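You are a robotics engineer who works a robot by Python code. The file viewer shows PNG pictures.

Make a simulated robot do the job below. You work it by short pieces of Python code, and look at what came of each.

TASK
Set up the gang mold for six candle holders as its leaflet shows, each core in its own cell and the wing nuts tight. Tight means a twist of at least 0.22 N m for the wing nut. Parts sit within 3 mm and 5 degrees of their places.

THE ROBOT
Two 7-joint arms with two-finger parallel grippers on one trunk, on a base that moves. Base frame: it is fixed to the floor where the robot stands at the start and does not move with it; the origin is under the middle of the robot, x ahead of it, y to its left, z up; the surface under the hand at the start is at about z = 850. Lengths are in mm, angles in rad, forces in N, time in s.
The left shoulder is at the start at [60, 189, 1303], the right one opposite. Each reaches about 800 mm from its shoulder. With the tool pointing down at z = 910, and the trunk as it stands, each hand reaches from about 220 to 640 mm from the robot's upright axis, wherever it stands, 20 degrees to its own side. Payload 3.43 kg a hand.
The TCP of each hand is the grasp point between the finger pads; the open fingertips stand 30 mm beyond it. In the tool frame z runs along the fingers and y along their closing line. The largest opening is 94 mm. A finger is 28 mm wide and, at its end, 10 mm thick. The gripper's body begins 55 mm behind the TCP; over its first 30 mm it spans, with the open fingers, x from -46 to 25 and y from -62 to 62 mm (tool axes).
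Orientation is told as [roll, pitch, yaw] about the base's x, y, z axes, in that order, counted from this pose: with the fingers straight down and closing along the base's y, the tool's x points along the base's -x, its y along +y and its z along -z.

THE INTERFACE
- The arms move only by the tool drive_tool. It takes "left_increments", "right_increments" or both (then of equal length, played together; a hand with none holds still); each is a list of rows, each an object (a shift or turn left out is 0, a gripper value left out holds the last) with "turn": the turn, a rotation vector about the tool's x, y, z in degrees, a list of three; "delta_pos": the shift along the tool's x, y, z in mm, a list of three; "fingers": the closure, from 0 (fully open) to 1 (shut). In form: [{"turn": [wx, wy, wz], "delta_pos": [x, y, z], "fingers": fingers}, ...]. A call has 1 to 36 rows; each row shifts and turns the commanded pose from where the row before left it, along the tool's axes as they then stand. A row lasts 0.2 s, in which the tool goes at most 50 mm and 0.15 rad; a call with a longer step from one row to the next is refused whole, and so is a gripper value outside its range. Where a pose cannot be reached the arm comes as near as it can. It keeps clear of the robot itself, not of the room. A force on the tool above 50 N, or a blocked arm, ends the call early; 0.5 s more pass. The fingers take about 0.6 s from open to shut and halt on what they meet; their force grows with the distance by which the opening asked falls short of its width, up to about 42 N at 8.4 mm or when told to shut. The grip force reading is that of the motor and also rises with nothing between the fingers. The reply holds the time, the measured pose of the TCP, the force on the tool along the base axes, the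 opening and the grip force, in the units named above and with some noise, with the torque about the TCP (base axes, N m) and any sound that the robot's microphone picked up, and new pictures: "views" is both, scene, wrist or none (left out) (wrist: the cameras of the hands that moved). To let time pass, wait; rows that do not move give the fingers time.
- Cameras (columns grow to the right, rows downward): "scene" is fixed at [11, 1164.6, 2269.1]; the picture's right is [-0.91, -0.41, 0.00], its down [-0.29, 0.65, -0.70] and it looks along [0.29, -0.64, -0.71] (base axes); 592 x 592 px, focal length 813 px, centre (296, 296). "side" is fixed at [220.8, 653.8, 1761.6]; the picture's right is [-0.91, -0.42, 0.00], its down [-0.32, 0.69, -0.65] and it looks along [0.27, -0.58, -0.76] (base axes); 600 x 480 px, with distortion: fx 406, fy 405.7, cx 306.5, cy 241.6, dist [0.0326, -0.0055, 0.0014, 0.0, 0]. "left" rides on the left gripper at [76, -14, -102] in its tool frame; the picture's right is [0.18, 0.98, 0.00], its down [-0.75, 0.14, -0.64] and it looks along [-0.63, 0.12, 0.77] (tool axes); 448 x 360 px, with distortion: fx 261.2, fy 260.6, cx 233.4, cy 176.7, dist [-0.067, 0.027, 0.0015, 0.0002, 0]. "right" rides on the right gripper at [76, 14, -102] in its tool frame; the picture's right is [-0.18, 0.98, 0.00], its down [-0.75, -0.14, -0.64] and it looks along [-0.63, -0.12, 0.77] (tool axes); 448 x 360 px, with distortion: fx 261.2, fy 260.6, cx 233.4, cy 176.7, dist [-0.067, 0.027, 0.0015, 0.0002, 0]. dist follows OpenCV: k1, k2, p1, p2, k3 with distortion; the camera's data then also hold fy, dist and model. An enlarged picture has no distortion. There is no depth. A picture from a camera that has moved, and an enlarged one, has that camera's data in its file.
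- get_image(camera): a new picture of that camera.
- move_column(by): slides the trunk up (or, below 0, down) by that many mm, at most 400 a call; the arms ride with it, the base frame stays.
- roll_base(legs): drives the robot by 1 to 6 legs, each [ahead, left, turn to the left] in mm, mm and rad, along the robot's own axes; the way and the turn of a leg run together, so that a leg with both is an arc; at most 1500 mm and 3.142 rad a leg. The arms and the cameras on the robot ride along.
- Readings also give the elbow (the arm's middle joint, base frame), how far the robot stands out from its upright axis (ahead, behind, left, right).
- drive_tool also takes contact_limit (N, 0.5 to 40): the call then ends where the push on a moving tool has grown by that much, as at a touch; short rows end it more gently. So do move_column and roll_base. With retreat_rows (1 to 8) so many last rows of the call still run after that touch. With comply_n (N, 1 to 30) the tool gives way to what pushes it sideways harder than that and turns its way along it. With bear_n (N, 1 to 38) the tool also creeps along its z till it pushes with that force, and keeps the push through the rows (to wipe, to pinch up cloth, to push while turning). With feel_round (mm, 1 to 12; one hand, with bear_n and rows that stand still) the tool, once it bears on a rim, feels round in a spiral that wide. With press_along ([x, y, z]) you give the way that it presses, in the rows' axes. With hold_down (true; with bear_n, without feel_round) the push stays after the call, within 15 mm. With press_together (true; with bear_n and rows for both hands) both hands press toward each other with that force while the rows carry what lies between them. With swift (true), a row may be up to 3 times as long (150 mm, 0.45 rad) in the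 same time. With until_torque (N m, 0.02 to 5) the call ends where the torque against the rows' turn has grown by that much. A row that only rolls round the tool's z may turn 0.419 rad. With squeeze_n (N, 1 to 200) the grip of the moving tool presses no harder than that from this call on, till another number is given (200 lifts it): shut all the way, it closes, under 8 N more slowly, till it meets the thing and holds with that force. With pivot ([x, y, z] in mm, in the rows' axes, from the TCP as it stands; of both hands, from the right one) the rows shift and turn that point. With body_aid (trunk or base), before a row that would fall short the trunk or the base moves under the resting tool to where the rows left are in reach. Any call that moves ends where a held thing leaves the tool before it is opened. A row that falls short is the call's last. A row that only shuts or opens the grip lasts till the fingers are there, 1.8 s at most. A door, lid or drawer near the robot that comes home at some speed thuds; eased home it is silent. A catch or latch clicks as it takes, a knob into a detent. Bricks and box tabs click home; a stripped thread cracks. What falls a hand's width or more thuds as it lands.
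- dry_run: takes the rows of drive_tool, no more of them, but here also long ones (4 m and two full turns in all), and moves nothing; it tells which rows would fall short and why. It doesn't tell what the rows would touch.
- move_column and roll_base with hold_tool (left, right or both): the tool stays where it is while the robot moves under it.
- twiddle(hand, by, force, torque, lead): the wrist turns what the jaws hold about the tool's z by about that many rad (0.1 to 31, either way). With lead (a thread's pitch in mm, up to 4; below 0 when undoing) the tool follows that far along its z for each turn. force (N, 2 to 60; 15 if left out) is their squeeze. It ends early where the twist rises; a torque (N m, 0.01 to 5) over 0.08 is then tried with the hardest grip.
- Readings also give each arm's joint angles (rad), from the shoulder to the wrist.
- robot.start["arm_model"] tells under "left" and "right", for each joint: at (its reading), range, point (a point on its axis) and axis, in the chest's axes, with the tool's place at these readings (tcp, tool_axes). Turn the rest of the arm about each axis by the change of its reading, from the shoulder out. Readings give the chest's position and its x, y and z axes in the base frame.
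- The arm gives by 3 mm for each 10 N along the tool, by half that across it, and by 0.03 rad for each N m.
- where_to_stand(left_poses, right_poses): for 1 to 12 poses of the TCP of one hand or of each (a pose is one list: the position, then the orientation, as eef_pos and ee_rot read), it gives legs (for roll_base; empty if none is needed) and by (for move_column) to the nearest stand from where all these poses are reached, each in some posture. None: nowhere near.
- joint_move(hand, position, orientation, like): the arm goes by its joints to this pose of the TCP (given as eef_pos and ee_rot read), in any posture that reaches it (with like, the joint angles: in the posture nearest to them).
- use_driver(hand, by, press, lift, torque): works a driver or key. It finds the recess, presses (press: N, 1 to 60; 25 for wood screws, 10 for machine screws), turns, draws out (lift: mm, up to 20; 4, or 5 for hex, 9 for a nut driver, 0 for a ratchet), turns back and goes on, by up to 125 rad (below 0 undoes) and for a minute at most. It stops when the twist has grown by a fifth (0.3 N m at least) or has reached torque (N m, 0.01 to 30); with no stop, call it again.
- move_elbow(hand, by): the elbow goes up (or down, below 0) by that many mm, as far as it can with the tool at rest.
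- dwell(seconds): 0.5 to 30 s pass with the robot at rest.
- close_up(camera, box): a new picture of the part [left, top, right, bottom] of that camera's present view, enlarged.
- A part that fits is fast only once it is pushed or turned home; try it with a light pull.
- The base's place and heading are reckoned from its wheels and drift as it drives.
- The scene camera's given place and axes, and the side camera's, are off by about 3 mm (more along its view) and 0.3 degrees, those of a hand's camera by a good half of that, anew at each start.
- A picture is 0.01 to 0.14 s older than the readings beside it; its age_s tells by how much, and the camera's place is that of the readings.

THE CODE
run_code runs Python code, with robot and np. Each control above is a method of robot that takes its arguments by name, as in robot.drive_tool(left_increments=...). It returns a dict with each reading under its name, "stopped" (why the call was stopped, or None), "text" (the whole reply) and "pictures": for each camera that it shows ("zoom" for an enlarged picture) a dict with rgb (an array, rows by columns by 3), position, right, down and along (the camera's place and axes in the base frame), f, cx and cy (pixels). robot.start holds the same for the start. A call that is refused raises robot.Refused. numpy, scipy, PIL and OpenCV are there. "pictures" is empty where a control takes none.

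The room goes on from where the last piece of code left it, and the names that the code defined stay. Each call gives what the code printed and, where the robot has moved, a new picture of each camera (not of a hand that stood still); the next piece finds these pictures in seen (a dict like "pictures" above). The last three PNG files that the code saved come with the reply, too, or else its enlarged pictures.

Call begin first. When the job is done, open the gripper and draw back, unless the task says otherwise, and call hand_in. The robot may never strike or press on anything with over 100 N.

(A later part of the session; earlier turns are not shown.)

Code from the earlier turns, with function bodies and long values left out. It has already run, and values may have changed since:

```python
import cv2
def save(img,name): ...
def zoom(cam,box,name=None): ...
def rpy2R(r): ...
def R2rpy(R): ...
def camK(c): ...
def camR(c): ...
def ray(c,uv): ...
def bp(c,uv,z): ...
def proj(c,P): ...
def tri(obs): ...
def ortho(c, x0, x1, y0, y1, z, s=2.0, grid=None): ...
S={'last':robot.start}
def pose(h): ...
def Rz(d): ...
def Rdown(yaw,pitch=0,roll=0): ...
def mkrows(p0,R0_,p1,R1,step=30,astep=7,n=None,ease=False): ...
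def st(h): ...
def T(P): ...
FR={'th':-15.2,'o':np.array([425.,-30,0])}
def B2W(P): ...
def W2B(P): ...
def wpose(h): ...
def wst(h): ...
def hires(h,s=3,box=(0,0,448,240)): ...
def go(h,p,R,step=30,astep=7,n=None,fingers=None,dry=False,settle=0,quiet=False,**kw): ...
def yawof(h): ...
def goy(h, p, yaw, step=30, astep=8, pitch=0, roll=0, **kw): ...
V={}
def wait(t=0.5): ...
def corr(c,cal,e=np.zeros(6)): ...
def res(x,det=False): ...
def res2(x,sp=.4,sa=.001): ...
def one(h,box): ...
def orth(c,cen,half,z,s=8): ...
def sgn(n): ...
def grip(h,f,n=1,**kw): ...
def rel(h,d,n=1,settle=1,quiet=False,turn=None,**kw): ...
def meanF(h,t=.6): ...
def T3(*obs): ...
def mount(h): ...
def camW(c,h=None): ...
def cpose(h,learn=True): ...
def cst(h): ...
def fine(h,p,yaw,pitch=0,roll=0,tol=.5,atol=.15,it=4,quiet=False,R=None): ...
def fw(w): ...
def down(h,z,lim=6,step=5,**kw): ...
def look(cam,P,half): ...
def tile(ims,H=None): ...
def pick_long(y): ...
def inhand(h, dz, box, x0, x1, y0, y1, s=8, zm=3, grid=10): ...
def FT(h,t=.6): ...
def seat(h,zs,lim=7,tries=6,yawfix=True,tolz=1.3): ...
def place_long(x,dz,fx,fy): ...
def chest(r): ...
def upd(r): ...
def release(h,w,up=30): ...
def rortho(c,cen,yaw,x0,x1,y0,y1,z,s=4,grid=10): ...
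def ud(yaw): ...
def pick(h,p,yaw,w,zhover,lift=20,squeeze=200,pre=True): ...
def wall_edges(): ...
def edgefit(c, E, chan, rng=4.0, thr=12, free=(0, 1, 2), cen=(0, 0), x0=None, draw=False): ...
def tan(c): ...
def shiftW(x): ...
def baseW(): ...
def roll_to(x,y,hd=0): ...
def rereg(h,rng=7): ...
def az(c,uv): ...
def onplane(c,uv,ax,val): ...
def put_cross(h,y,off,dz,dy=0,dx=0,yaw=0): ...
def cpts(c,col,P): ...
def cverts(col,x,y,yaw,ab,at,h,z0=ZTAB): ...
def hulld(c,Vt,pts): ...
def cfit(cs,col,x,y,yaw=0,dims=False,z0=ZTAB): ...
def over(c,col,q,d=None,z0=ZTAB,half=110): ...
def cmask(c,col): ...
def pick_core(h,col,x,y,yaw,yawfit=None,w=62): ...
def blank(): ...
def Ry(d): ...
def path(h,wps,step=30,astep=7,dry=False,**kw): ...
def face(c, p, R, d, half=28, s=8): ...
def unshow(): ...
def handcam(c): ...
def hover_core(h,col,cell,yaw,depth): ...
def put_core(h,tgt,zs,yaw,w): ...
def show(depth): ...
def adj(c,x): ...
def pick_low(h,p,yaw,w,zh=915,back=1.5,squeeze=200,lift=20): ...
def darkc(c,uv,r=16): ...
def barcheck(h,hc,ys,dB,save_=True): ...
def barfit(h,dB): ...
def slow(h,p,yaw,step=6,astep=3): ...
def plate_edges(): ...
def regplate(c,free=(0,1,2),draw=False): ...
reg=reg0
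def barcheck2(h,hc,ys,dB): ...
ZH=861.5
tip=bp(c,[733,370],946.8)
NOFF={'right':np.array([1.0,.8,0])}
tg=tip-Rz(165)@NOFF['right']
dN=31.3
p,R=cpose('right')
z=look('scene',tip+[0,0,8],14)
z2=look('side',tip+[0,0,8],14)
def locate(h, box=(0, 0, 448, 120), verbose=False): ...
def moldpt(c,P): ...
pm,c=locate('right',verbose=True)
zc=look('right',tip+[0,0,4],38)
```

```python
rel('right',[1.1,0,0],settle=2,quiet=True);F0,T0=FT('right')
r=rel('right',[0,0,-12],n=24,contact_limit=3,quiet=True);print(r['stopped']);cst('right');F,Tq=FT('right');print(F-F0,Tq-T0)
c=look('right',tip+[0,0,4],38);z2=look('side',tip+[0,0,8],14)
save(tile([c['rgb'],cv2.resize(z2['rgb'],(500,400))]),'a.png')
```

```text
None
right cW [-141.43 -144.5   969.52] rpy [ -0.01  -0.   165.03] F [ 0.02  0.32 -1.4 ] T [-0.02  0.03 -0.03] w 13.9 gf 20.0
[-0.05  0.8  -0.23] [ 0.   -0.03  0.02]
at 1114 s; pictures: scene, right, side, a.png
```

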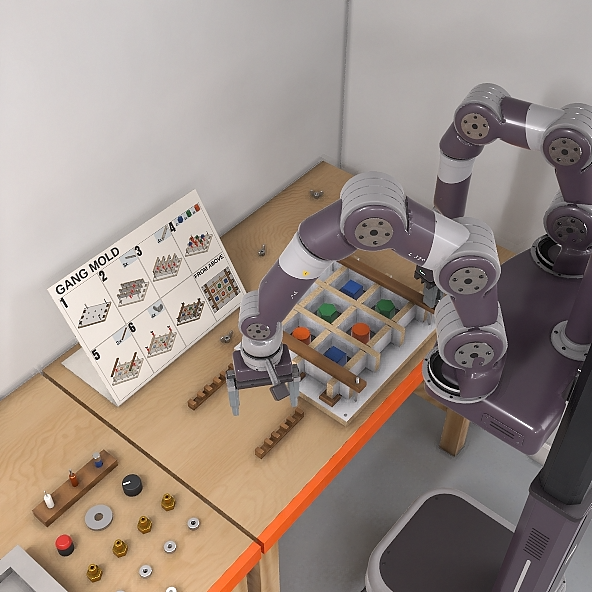

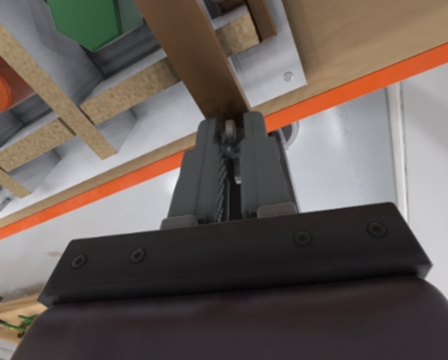

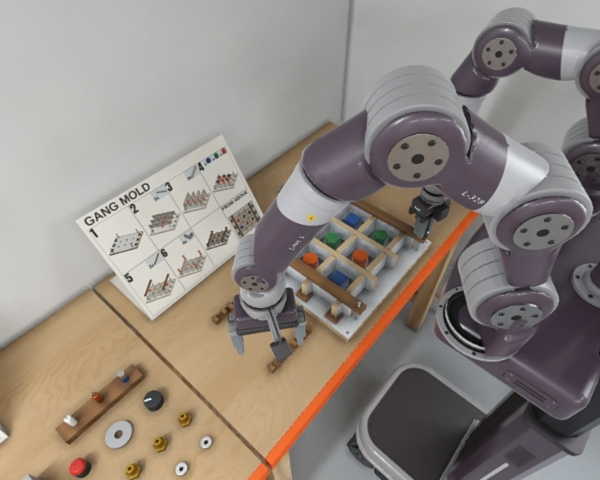

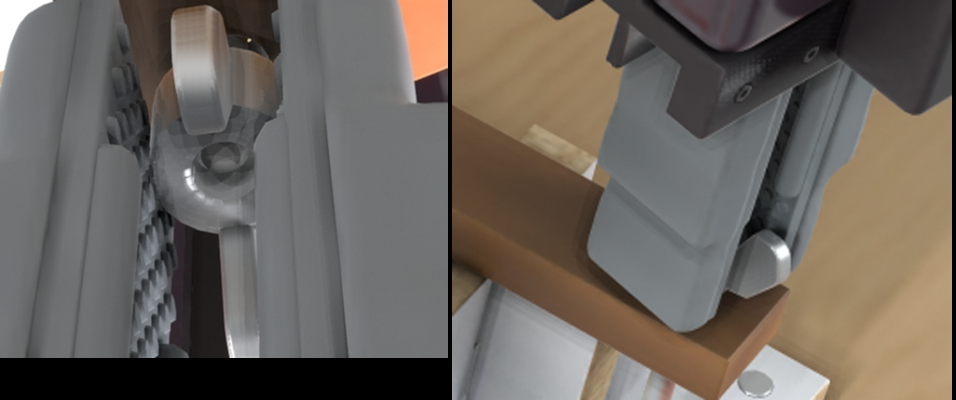

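```python
r=rel('right',[0,0,-6],n=15,contact_limit=3,quiet=True);print(r['text'][-330:]);cst('right');F,Tq=FT('right');print(F-F0,Tq-T0)
z2=look('side',tip+[0,0,0],14);save(z2['rgb'],'a.png')
```

```text
77]
stands out: [400.0, 257.0, 457.0, 264.0]
chest position: [0.8, 84.0, 1298.1]
chest axes: [[0.962, -0.2732, -0.001], [0.2732, 0.962, -0.0009], [0.0012, 0.0006, 1.0]]
stopped in row 7 (right hand): the force on the tool changed by as much as was asked; the commanded pose now lies on the row's line, as far along as the tool got
right cW [-141.79 -143.39  968.09] rpy [ -0.06  -0.12 165.05] F [-0.19 -0.05 -0.2 ] T [0.04 0.04 0.01] w 13.9 gf 20.8
[-1.33  1.07 -0.75] [-0.   -0.02  0.02]
at 1117 s; pictures: scene, side, a.png
```

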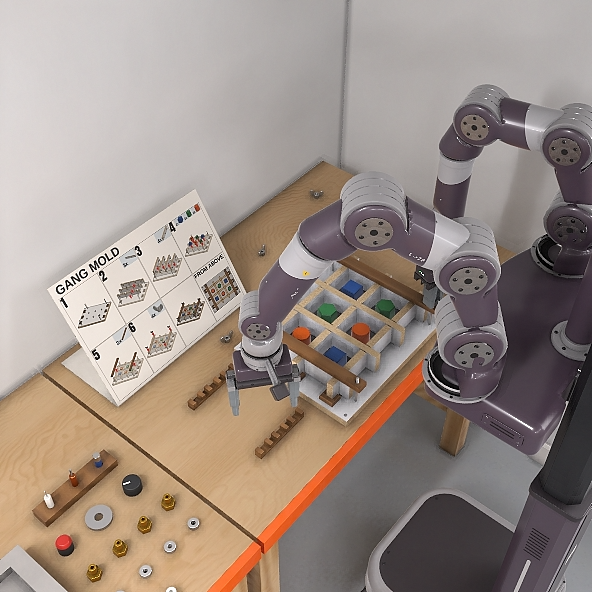

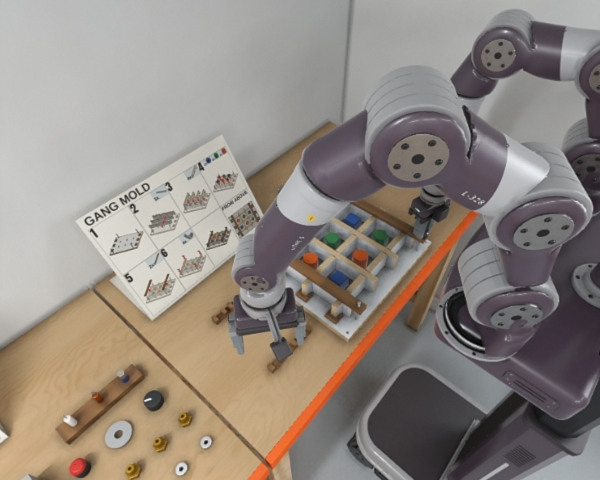

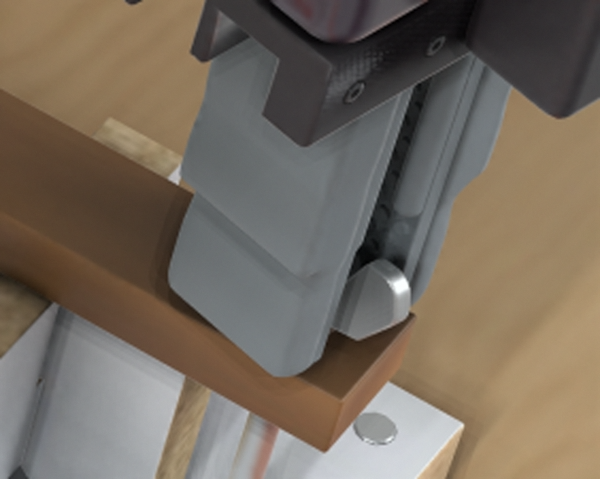

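```python
def turn(h,deg,adv=0,step=15,**kw):
    n=int(np.ceil(abs(deg)/step));rows=[{'turn':[0,0,deg/n],'delta_pos':[0,0,adv/n]}]*n+[{'delta_pos':[0,0,0]}]
    tx=robot.dry_run(**{h+'_increments':rows})['text'];assert 'every row is in reach' in tx,tx
    r=upd(robot.drive_tool(**{h+'_increments':rows},**kw))
    extra=[l for l in r['text'].split('\n') if 'sound' in l or 'heard' in l or 'click' in l or 'crack' in l]
    if r['stopped'] or extra: print('>>',r['stopped'],extra)
    return r
rel('right',[0,0,-1.2],n=2,quiet=True);print(FT('right'))
for i in range(3):
    r=turn('right',100,.3,step=10,until_torque=.3);cst('right');print(FT('right'))
    if r['stopped']:break
print(r['text'])
c=look('right',tip+[0,0,0],38);z2=look('side',tip+[0,0,0],14)
save(tile([c['rgb'],cv2.resize(z2['rgb'],(500,400))]),'a.png')
```

```text
(array([1.32, 1.35, 2.03]), array([-0.01, -0.  ,  0.03]))
right cW [-143.09 -143.67  967.47] rpy [ 0.14  0.31 64.65] F [-5.15 -3.97  1.9 ] T [-0.08  0.09  0.03] w 13.9 gf 20.8
(array([-4.64, -2.76,  2.21]), array([-0.07,  0.09,  0.05]))
right cW [-142.29 -144.89  966.34] rpy [ -0.09   0.3  -35.18] F [-3.06  4.46 -1.3 ] T [0.08 0.12 0.02] w 13.3 gf 17.0
(array([-2.41,  4.12, -1.29]), array([0.11, 0.1 , 0.02]))
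right cW [-143.6  -145.31  966.88] rpy [  -0.34   -0.28 -135.08] F [-3.24  2.44 -1.  ] T [0.04 0.15 0.05] w 13.3 gf 17.5
(array([-3.91,  3.53, -0.52]), array([0.04, 0.11, 0.03]))
t: 1128.0
left_eef_pos: [418.6, 379.0, 1115.3]
left_ee_rot: [-0.001, 0.004, -0.963]
left_wrist_force: [0.2, -0.6, 0.9]
left_torque: [-0.03, 0.01, 0.01]
left_width: 93.7
left_grip_force: 0.1
left_joint angles: [0.67, 0.215, 0.522, 1.859, -0.007, 0.546, -1.347]
left_elbow: [259.9, 313.0, 1539.3]
right_eef_pos: [248.4, -134.2, 966.4]
right_ee_rot: [-0.005, -0.004, -2.62]
right_wrist_force: [-2.5, 3.2, -1.0]
right_torque: [0.08, 0.13, 0.05]
right_width: 13.3
right_grip_force: 17.5
right_joint angles: [-0.188, 0.117, 1.276, 1.644, 0.03, 0.11, 2.501]
right_elbow: [183.9, -130.3, 1438.2]
right joints allow a turn about the tool's z of: [3.316, -6.283]
trunk travel left (down, up): [-863.0, 127.0]
robot x, y, heading: [-0.0, 82.2, -0.277]
stands out: [390.0, 257.0, 457.0, 264.0]
chest position: [0.4, 85.8, 1286.0]
chest axes: [[0.962, -0.2732, -0.0003], [0.2732, 0.962, -0.001], [0.0006, 0.0009, 1.0]]
at 1129 s; pictures: scene, right, side, a.png
```

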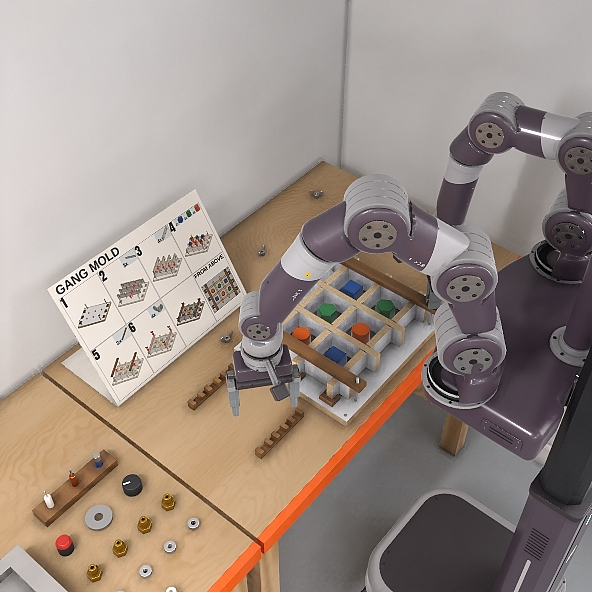

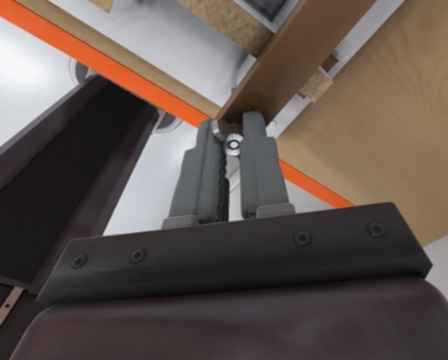

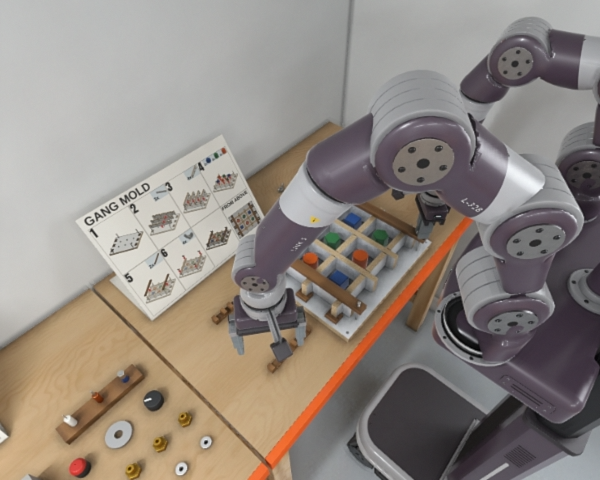

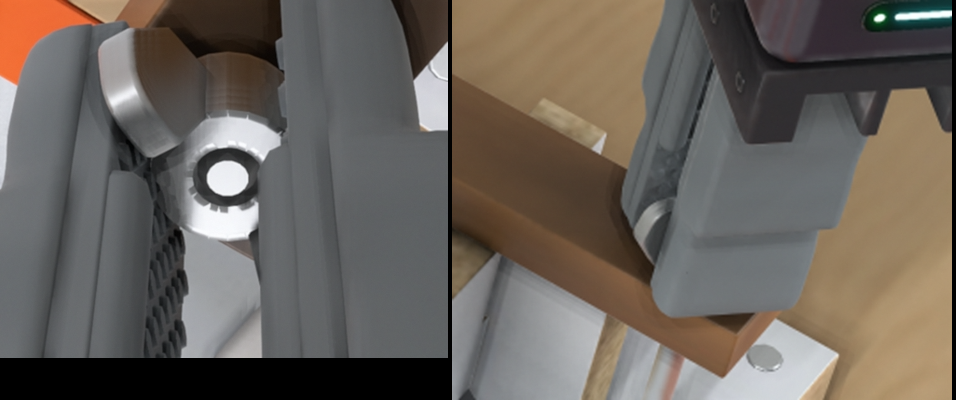

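```python
def fing(h,w=None,sq=None):
    kw={} if sq is None else {'squeeze_n':sq}
    return upd(robot.drive_tool(**{h+'_increments':[{'fingers':1.0 if w is None else fw(w)}]+[{'delta_pos':[0,0,0]}]*2},**kw))
def Tz(h,n=3):
    v=[];F=[]
    for i in range(n):
        r=wait(.5);v.append(r[h+'_torque'][2]);F.append(r[h+'_mean force'])
    return np.mean(v),np.mean(F,0)@Rz(FR['th'])
def stroke(h,lim=.2,sq=20,dz=0,dxy=(0,0)):
    fing(h,52)
    if dz or any(dxy): rel(h,[dxy[0],dxy[1],dz],quiet=True)
    turn(h,-180,step=20)
    fing(h,None,sq);w0=S['last'][h+'_width'];y0=yawof(h)
    r=turn(h,180,step=5.2,until_torque=lim)
    t,F=Tz(h,2);print('turned',round((y0-yawof(h))%360,1),'Tz',round(t,3),'F',F,'w',w0,S['last'][h+'_width'],'gf',S['last'][h+'_grip_force'],'z',round(wpose(h)[0][2],1))
    return r,F
r,F=stroke('right',dz=1.5,dxy=(-.5,.5))
if not r['stopped']: r,F=stroke('right',dxy=np.clip(F[:2]*.1,-.6,.6))
c=look('right',tip+[0,0,0],38);z2=look('side',tip+[0,0,0],14)
save(tile([c['rgb'],cv2.resize(z2['rgb'],(500,400))]),'a.png')
```

```text
turned 180.0 Tz 0.04 F [-3.68  0.73 -0.09] w 13.5 13.5 gf 18.1 z 968.9
turned 179.8 Tz 0.04 F [-5.43  7.79  0.06] w 13.5 13.5 gf 17.7 z 967.8
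at 1160 s; pictures: scene, side, a.png
```

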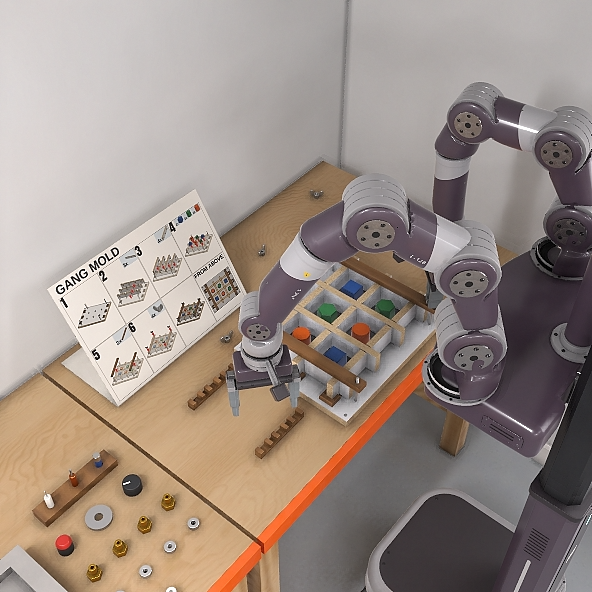

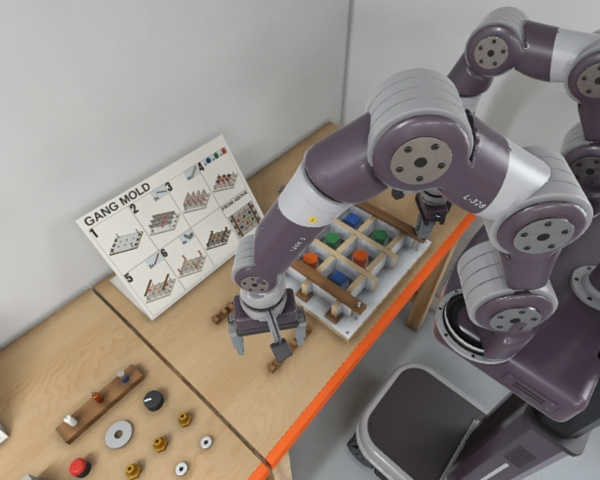

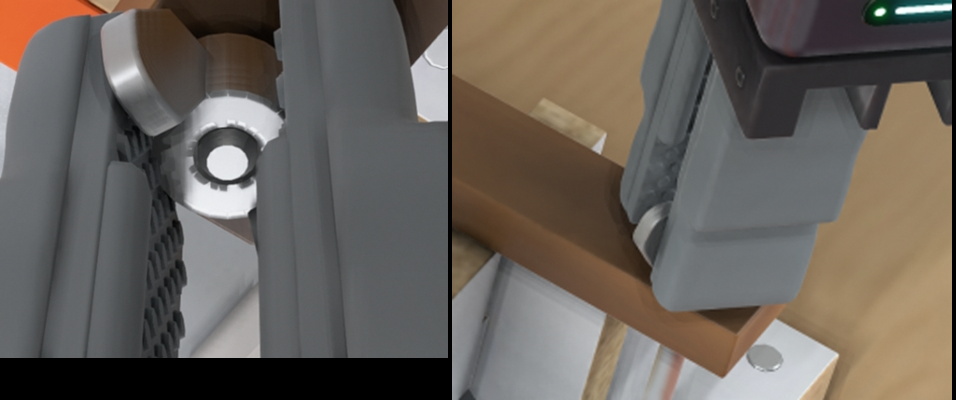

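```python
for i in range(4):
    r,F=stroke('right',dxy=np.clip(F[:2]*.08,-.6,.6))
    if r['stopped']:break
c=look('right',tip+[0,0,0],38);z2=look('side',tip+[0,0,0],14)
save(tile([c['rgb'],cv2.resize(z2['rgb'],(500,400))]),'a.png')
```

```text
turned 179.6 Tz 0.0 F [-2.28  3.23 -0.12] w 13.3 13.3 gf 18.0 z 969.8
turned 180.2 Tz 0.02 F [-3.44  1.29  0.2 ] w 13.2 13.2 gf 16.9 z 968.9
turned 179.5 Tz -0.02 F [-1.21 -0.41  1.94] w 13.7 13.7 gf 16.7 z 969.6
turned 180.0 Tz 0.015 F [-0.    2.06 -0.12] w 13.5 13.5 gf 17.5 z 968.5
at 1220 s; pictures: scene, side, a.png
```

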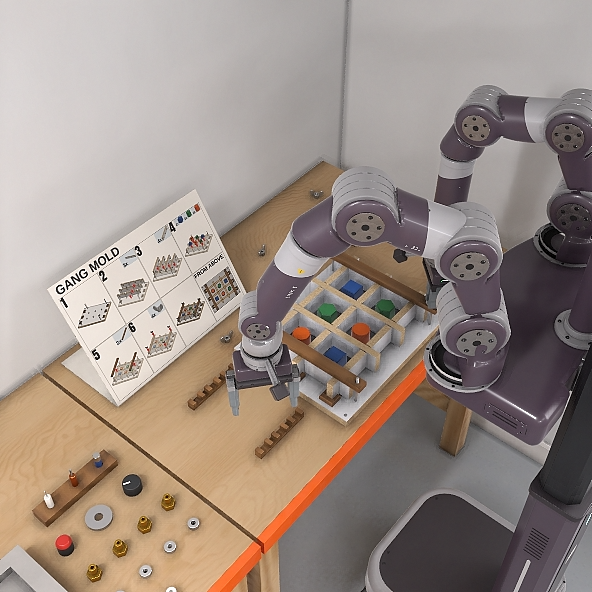

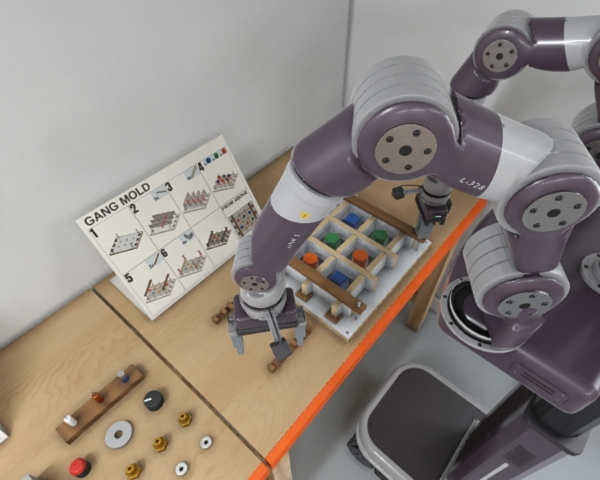

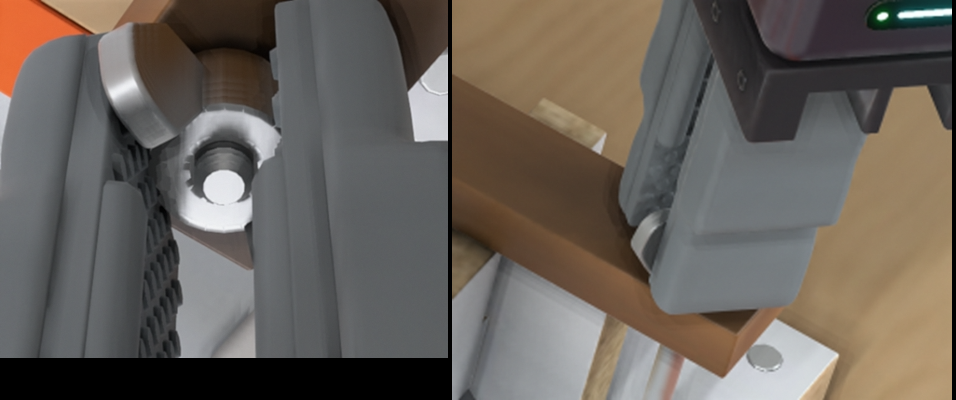

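```python
for i in range(3):
    r,F=stroke('right',dxy=np.clip(F[:2]*.08,-.6,.6))
    if r['stopped']:break
c=look('right',tip+[0,0,0],38);z2=look('side',tip+[0,0,0],14)
save(tile([c['rgb'],cv2.resize(z2['rgb'],(500,400))]),'a.png')
```

```text
turned 180.3 Tz 0.025 F [-1.29  0.04 -2.  ] w 13.6 13.6 gf 17.4 z 969.0
>> stopped in row 28 (right hand): the torque grew by the amount asked; the commanded pose is now the measured one []
turned 132.8 Tz 0.21 F [-0.47 -0.72  1.74] w 13.3 13.4 gf 18.5 z 967.7
at 1249 s; pictures: scene, right, side, a.png
```

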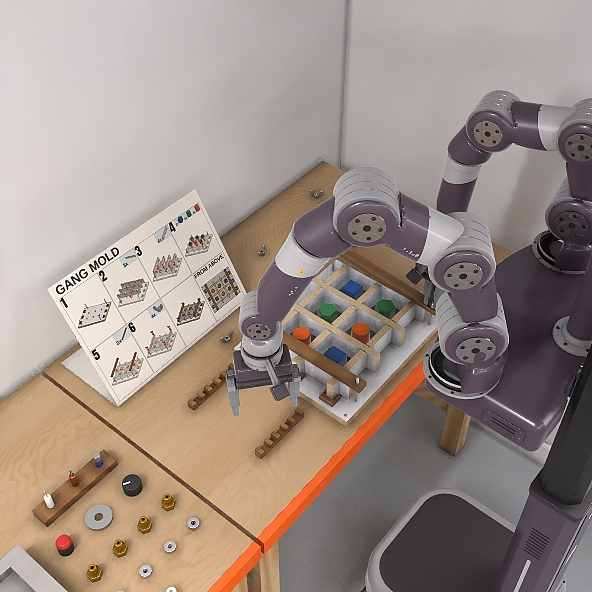

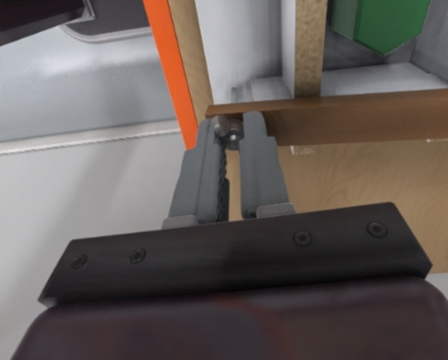

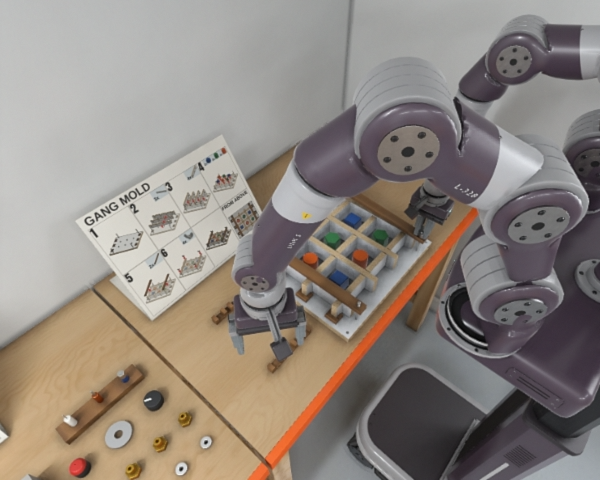

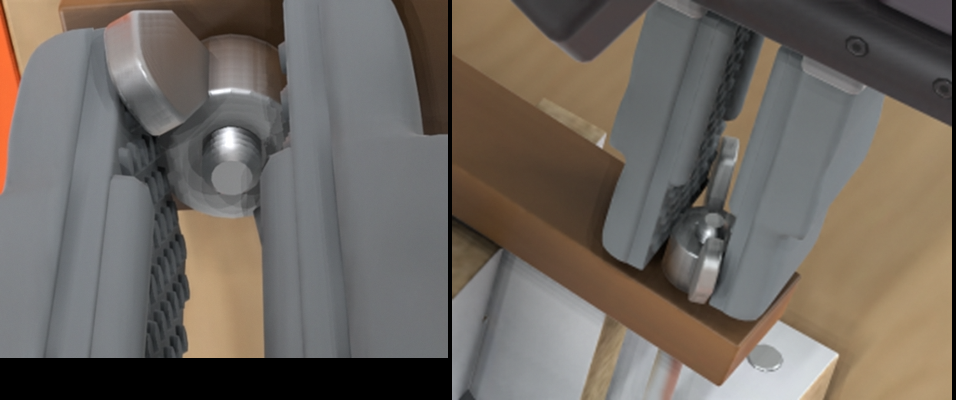

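```python
z=look('side',[141,-143,935],16);z2=look('scene',[141,-143,935],16);z3=look('scene',[141,143,935],16)
save(tile([z['rgb'],cv2.resize(z2['rgb'],(480,480)),cv2.resize(z3['rgb'],(480,480))]),'a.png')
```

```text
at 1249 s; pictures: a.png
```

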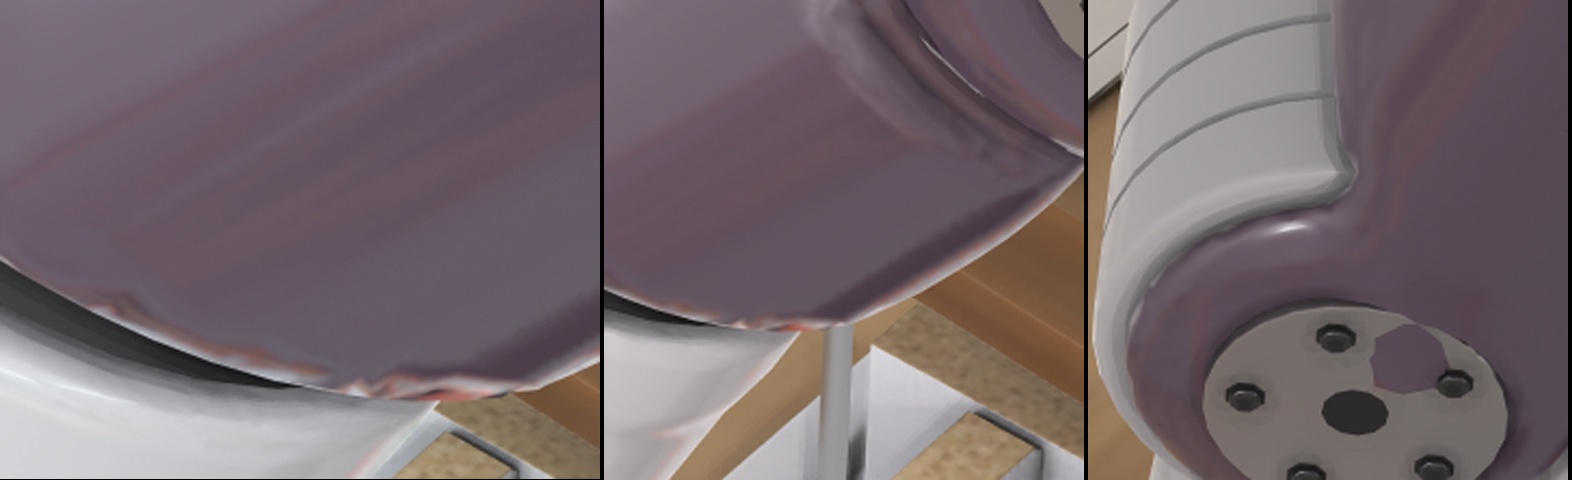

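```python
goy('left',[-260,480,1100],0,quiet=True);wait()
z=look('side',[141,-143,935],16);z2=look('scene',[141,-143,935],16);z3=look('scene',[141,143,935],16)
save(tile([z['rgb'],cv2.resize(z2['rgb'],(480,480)),cv2.resize(z3['rgb'],(480,480))]),'a.png')
```

```text
at 1252 s; pictures: scene, left, side, a.png
```

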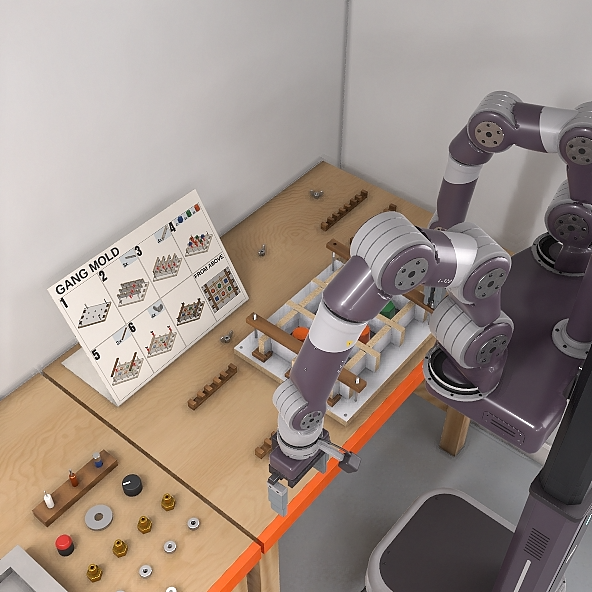

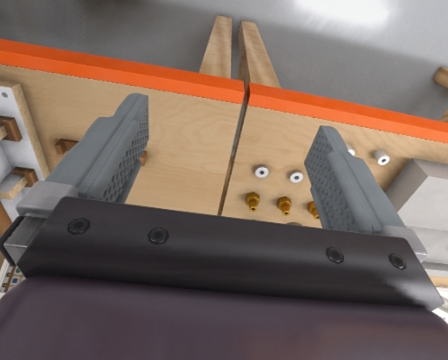

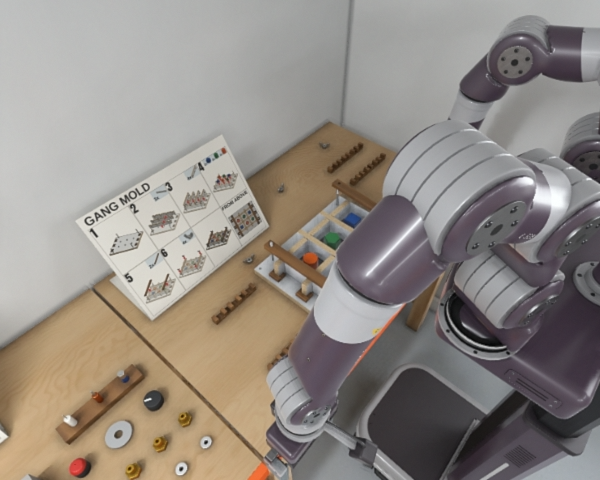

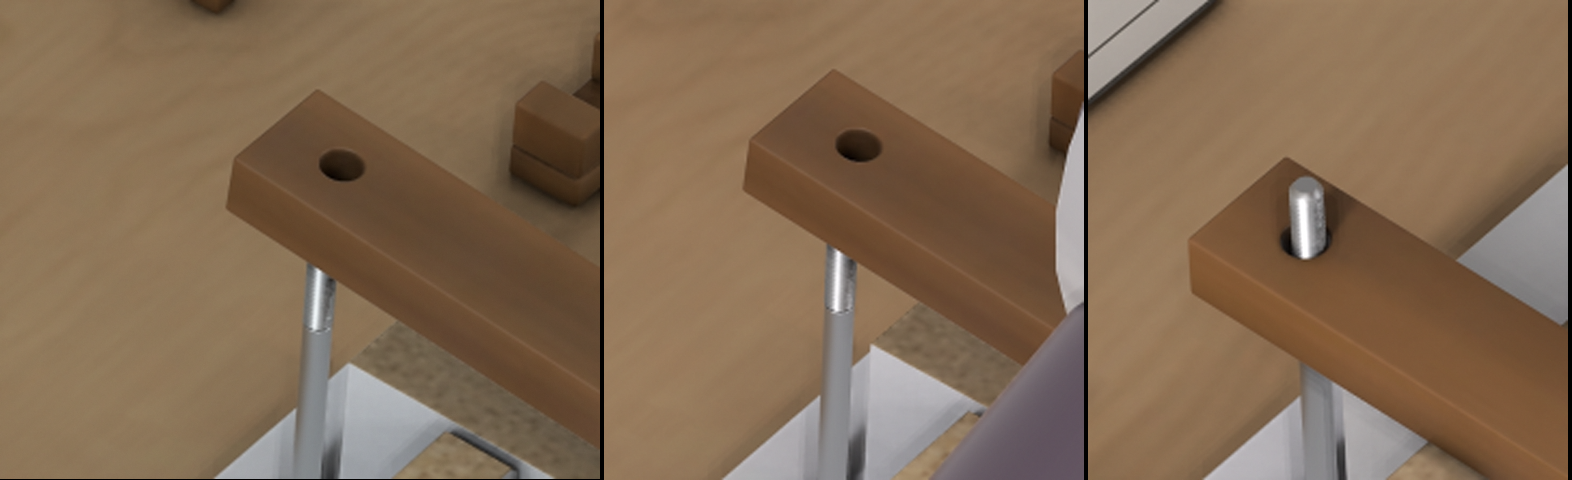

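```python
def farend(P=(141,-143,935)):
    return cv2.resize(look('scene',P,16)['rgb'],(300,300))
ims=[]
r=turn('right',-180,step=6);print(Tz('right',2));ims.append(farend())
def unstroke(h,deg=180,sq=20):
    fing(h,52);turn(h,180,step=20);fing(h,None,sq);r=turn(h,-deg,step=6);print(Tz(h,2),S['last'][h+'_width'],yawof(h))
unstroke('right');ims.append(farend())
unstroke('right');ims.append(farend())
save(tile(ims),'a.png')
```

```text
(np.float64(0.005), array([ 0.78, -1.02,  1.81]))
(np.float64(-0.030000000000000002), array([-1.55, -2.64,  1.64])) 13.2 92.48152965298135
(np.float64(0.009999999999999998), array([ 0.47, -0.91,  1.44])) 13.2 92.76800855054675
at 1286 s; pictures: scene, right, side, a.png
```

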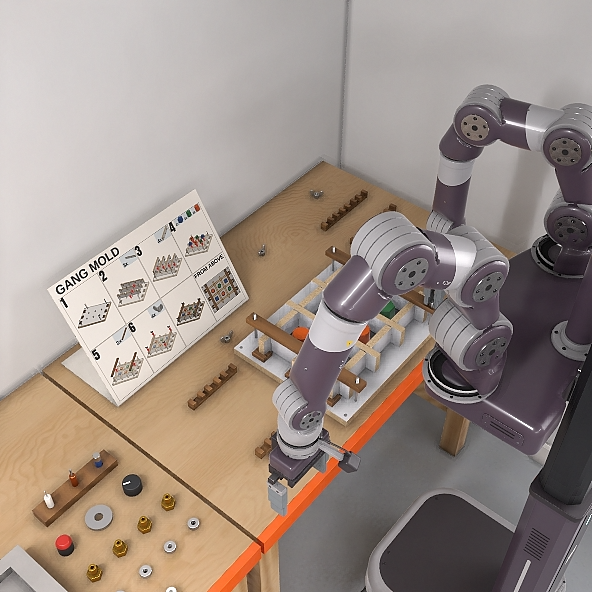

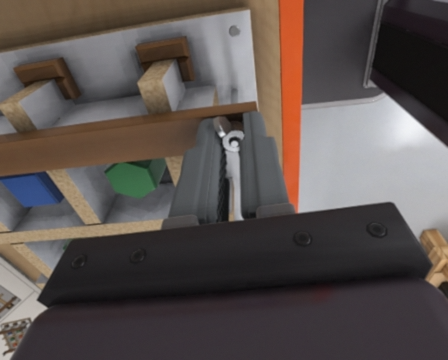

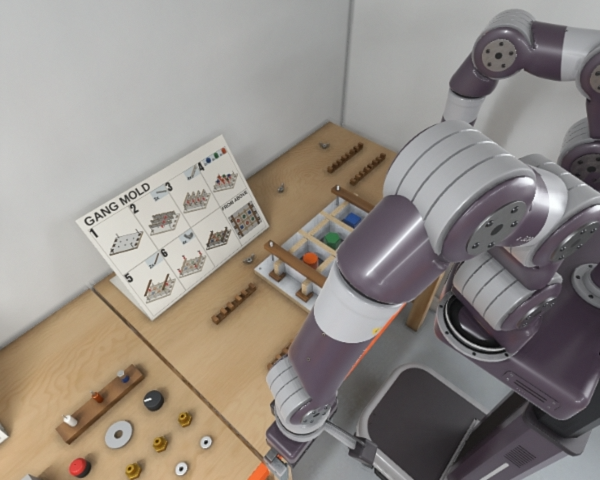

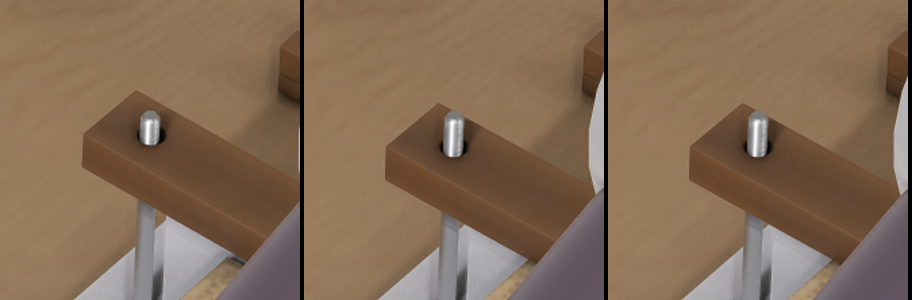

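```python
r=turn('right',210,step=6,until_torque=.15);print(Tz('right',2),yawof('right'));save(farend(),'a.png')
fing('right',52)
NUT={'nr':dict(p=cpose('right')[0],yaw=yawof('right')+25)};print(NUT)
r=rel('right',[0,0,45],n=8,contact_limit=5)
goy('right',[-60,-250,1050],0,fingers=0,quiet=True)
goy('left',[-100,400,1080],0,quiet=True)
roll_to(-310,2)
goy('left',[165,200,975],0,quiet=True);wait();n1=look('left',[188,191,862],45)
save(tile([n1['rgb'],ortho(n1,160,220,165,225,ZH,7,5),ortho(n1,160,220,165,225,870,7,5)]),'b.png')
```

```text
(np.float64(-0.01), array([-1.31,  1.68, -0.03])) -117.50750226246534
{'nr': {'p': array([-142.57, -144.7 ,  969.23]), 'yaw': np.float64(-92.50750226246534)}}
right t 1297.7 W [-143.24 -143.91 1013.  ] rpy [   0.11   -0.4  -117.51] F [ 0.88 -0.59 -0.4 ] T [ 0.    0.   -0.01] w 52.4 gf 0.1 stop None
base [-311.01    5.63   -0.91] None
at 1309 s; pictures: scene, right, left, side, a.png, b.png
```

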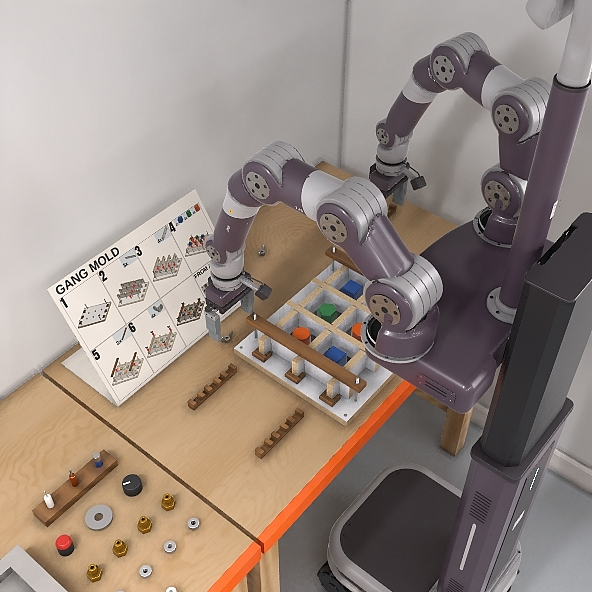

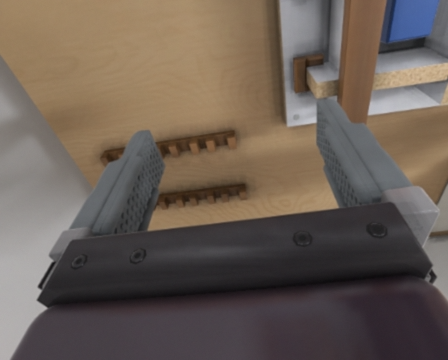

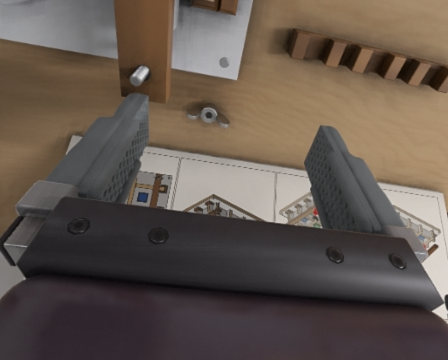

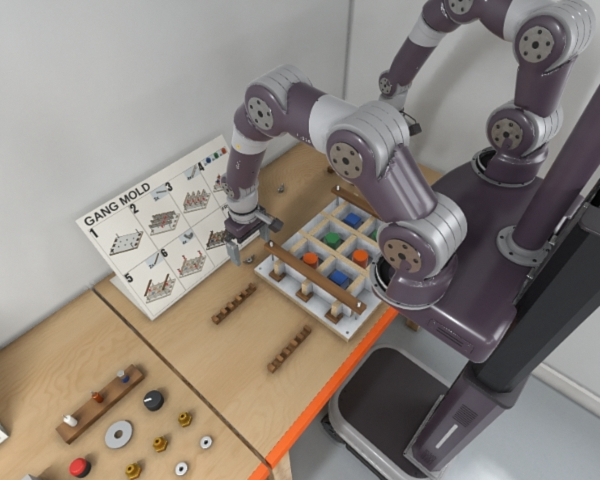

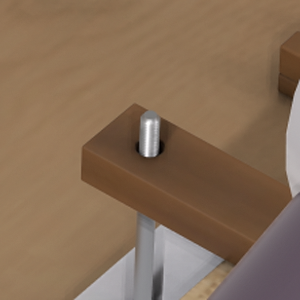

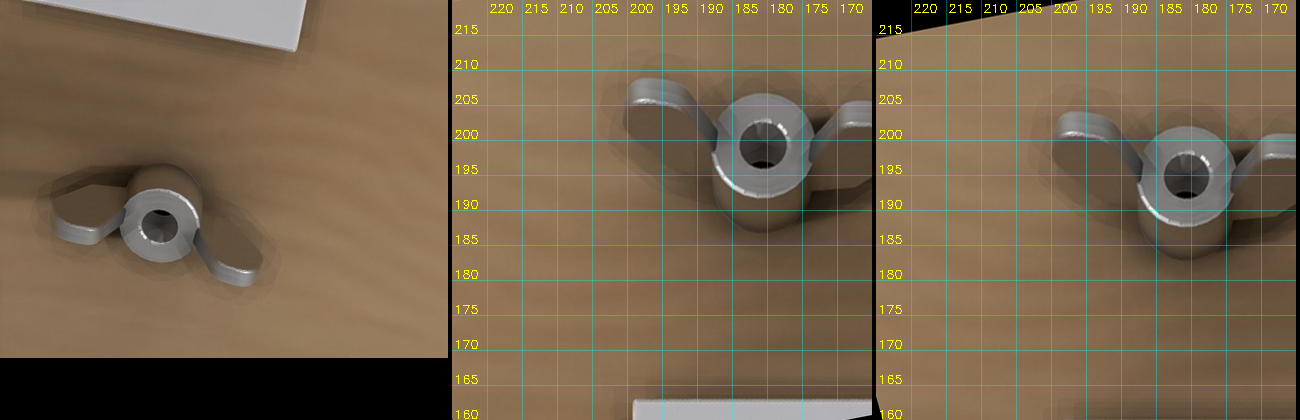

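```python
goy('left',[200,181,990],83.5,fingers=fw(32),quiet=True)
g,zt=pick_low('left',[199.8,180.6],83.5,32,zh=960,back=1.2,squeeze=20,lift=15)
def nutview(h):
    p,R=cpose(h);c=look(h,p+[0,0,-20],38);hc=handcam(c)
    return tile([c['rgb'],ortho(hc,-22,22,-22,22,10.3-31.2,8,5)])
save(nutview('left'),'a.png')
```

```text
STOP stopped in row 11 (left hand): the force
touch 879.8502800355446
left cW [199.05 180.54 880.91] rpy [ 0.16 -0.01 83.1 ] F [ 0.67  0.59 -0.4 ] T [0.   0.02 0.03] w 14.1 gf 20.2
load (array([ 0.17, -0.03, -0.21]), array([-0.01,  0.  , -0.01])) 14.1
at 1326 s; pictures: scene, left, side, a.png
```

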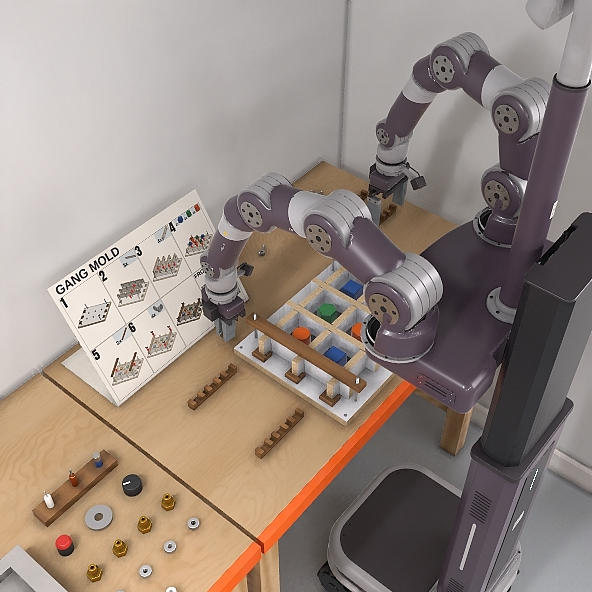

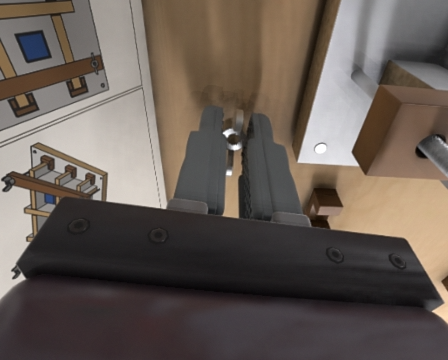

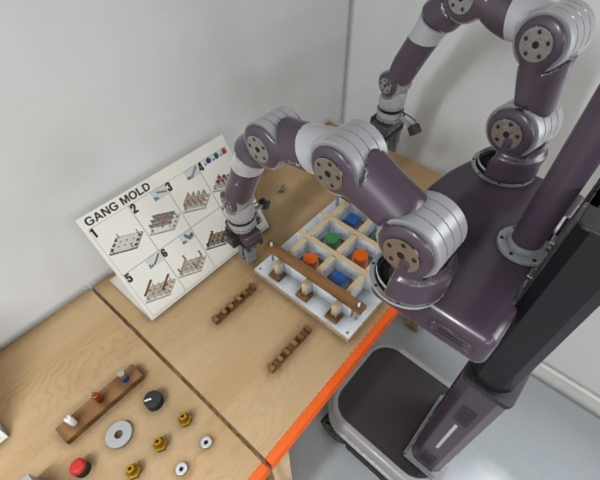

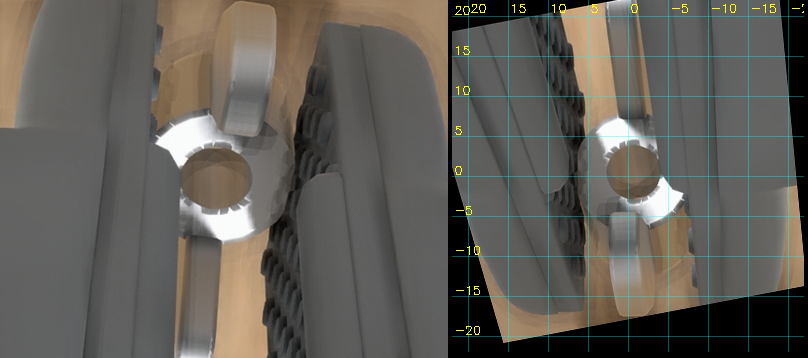

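```python
p,_=wpose('left');slow('left',[p[0]+4,p[1],1010],83.5,step=8)
slow('left',[141.3,143.6,1010],150,step=8,astep=5)
fine('left',[141.3,143.6,1003],150,it=2);wait()
def studview(h,P):
    c=look(h,P,38);V['sv']=c;p,R=c['ctool']
    return tile([c['rgb'],ortho(c,P[0]-14,P[0]+14,P[1]-14,P[1]+14,946.8,12,2)])
save(studview('left',[141.3,143.6,946.8]),'a.png')
```

```text
left cW [ 142.17  143.03 1002.8 ] rpy [ -0.28  -0.15 149.72] F [ 0.4  -0.72 -0.4 ] T [ 0.06  0.03 -0.03] w 14.1 gf 20.7
at 1334 s; pictures: scene, left, side, a.png
```

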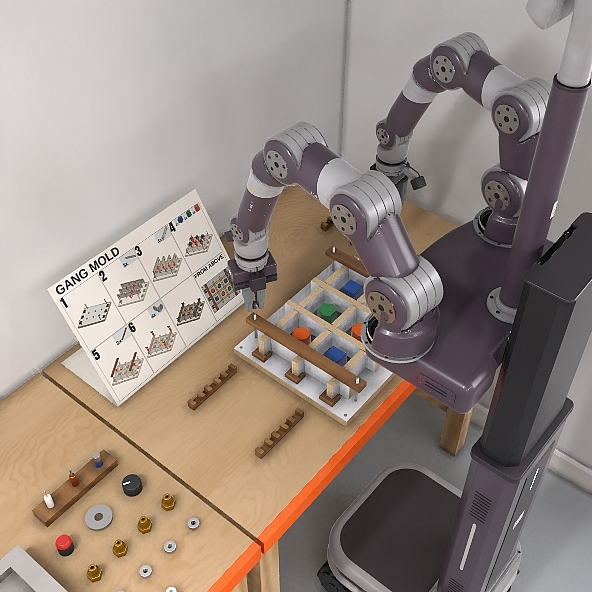

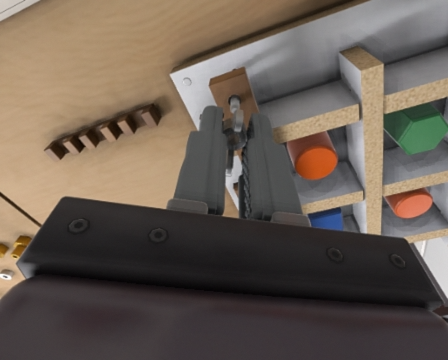

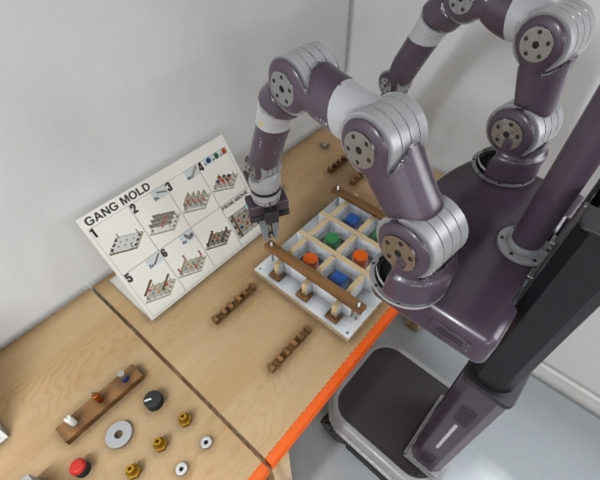

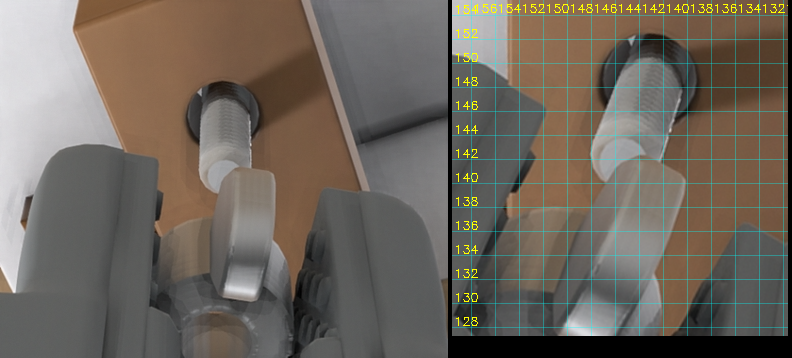

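```python
def set_nut(h,uv,noff,yaw,dN=31.2):
    c=V['sv'];p,R=c['ctool'];tip=bp(c,uv,946.8);d=tip-Rz(yaw)@np.r_[noff,0]-p;d[2]=946.8+dN+4-p[2]
    p0,_=locate(h,(0,0,448,170),True);want=p0+d;print('tip',tip,'move',d)
    r=rel(h,d,n=6,quiet=True,contact_limit=3,settle=2)
    for i in range(3):
        p1,_=locate(h,(0,0,448,170));e=want-p1;e[2]=0;print('left over',e)
        if np.abs(e).max()<.55: break
        rel(h,e,settle=2,quiet=True)
    F0,T0=FT(h)
    r=rel(h,[0,0,-17],n=34,contact_limit=3,quiet=True);print(r['stopped']);cst(h);F,Tq=FT(h);print(F-F0,Tq-T0)
    return tip
tip=set_nut('left',(224,176),(.5,-.5),150)
save(nutview('left'),'a.png')
```

```text
locate [ 142.14  143.15 1002.79] [[ 140.46  143.53 1002.79]
 [ 141.13  142.96 1002.79]] (26, 19) (31, 11)
tip [141.82 143.41 946.8 ] move [ -0.14  -0.43 -20.79]
left over [ 0.65 -0.44  0.  ]
left over [-0.75  0.01  0.  ]
left over [ 0.05 -0.29  0.  ]
stopped in row 28 (left hand): the force on the tool changed by as much as was asked; the commanded pose now lies on the row's line, as far along as the tool got
left cW [140.74 142.65 969.19] rpy [ -0.16  -0.11 149.66] F [-1.11 -1.64 -0.3 ] T [-0.06  0.07 -0.02] w 14.1 gf 20.9
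[-1.06 -1.89 -0.47] [-0.09  0.01 -0.01]
at 1345 s; pictures: scene, left, side, a.png
```

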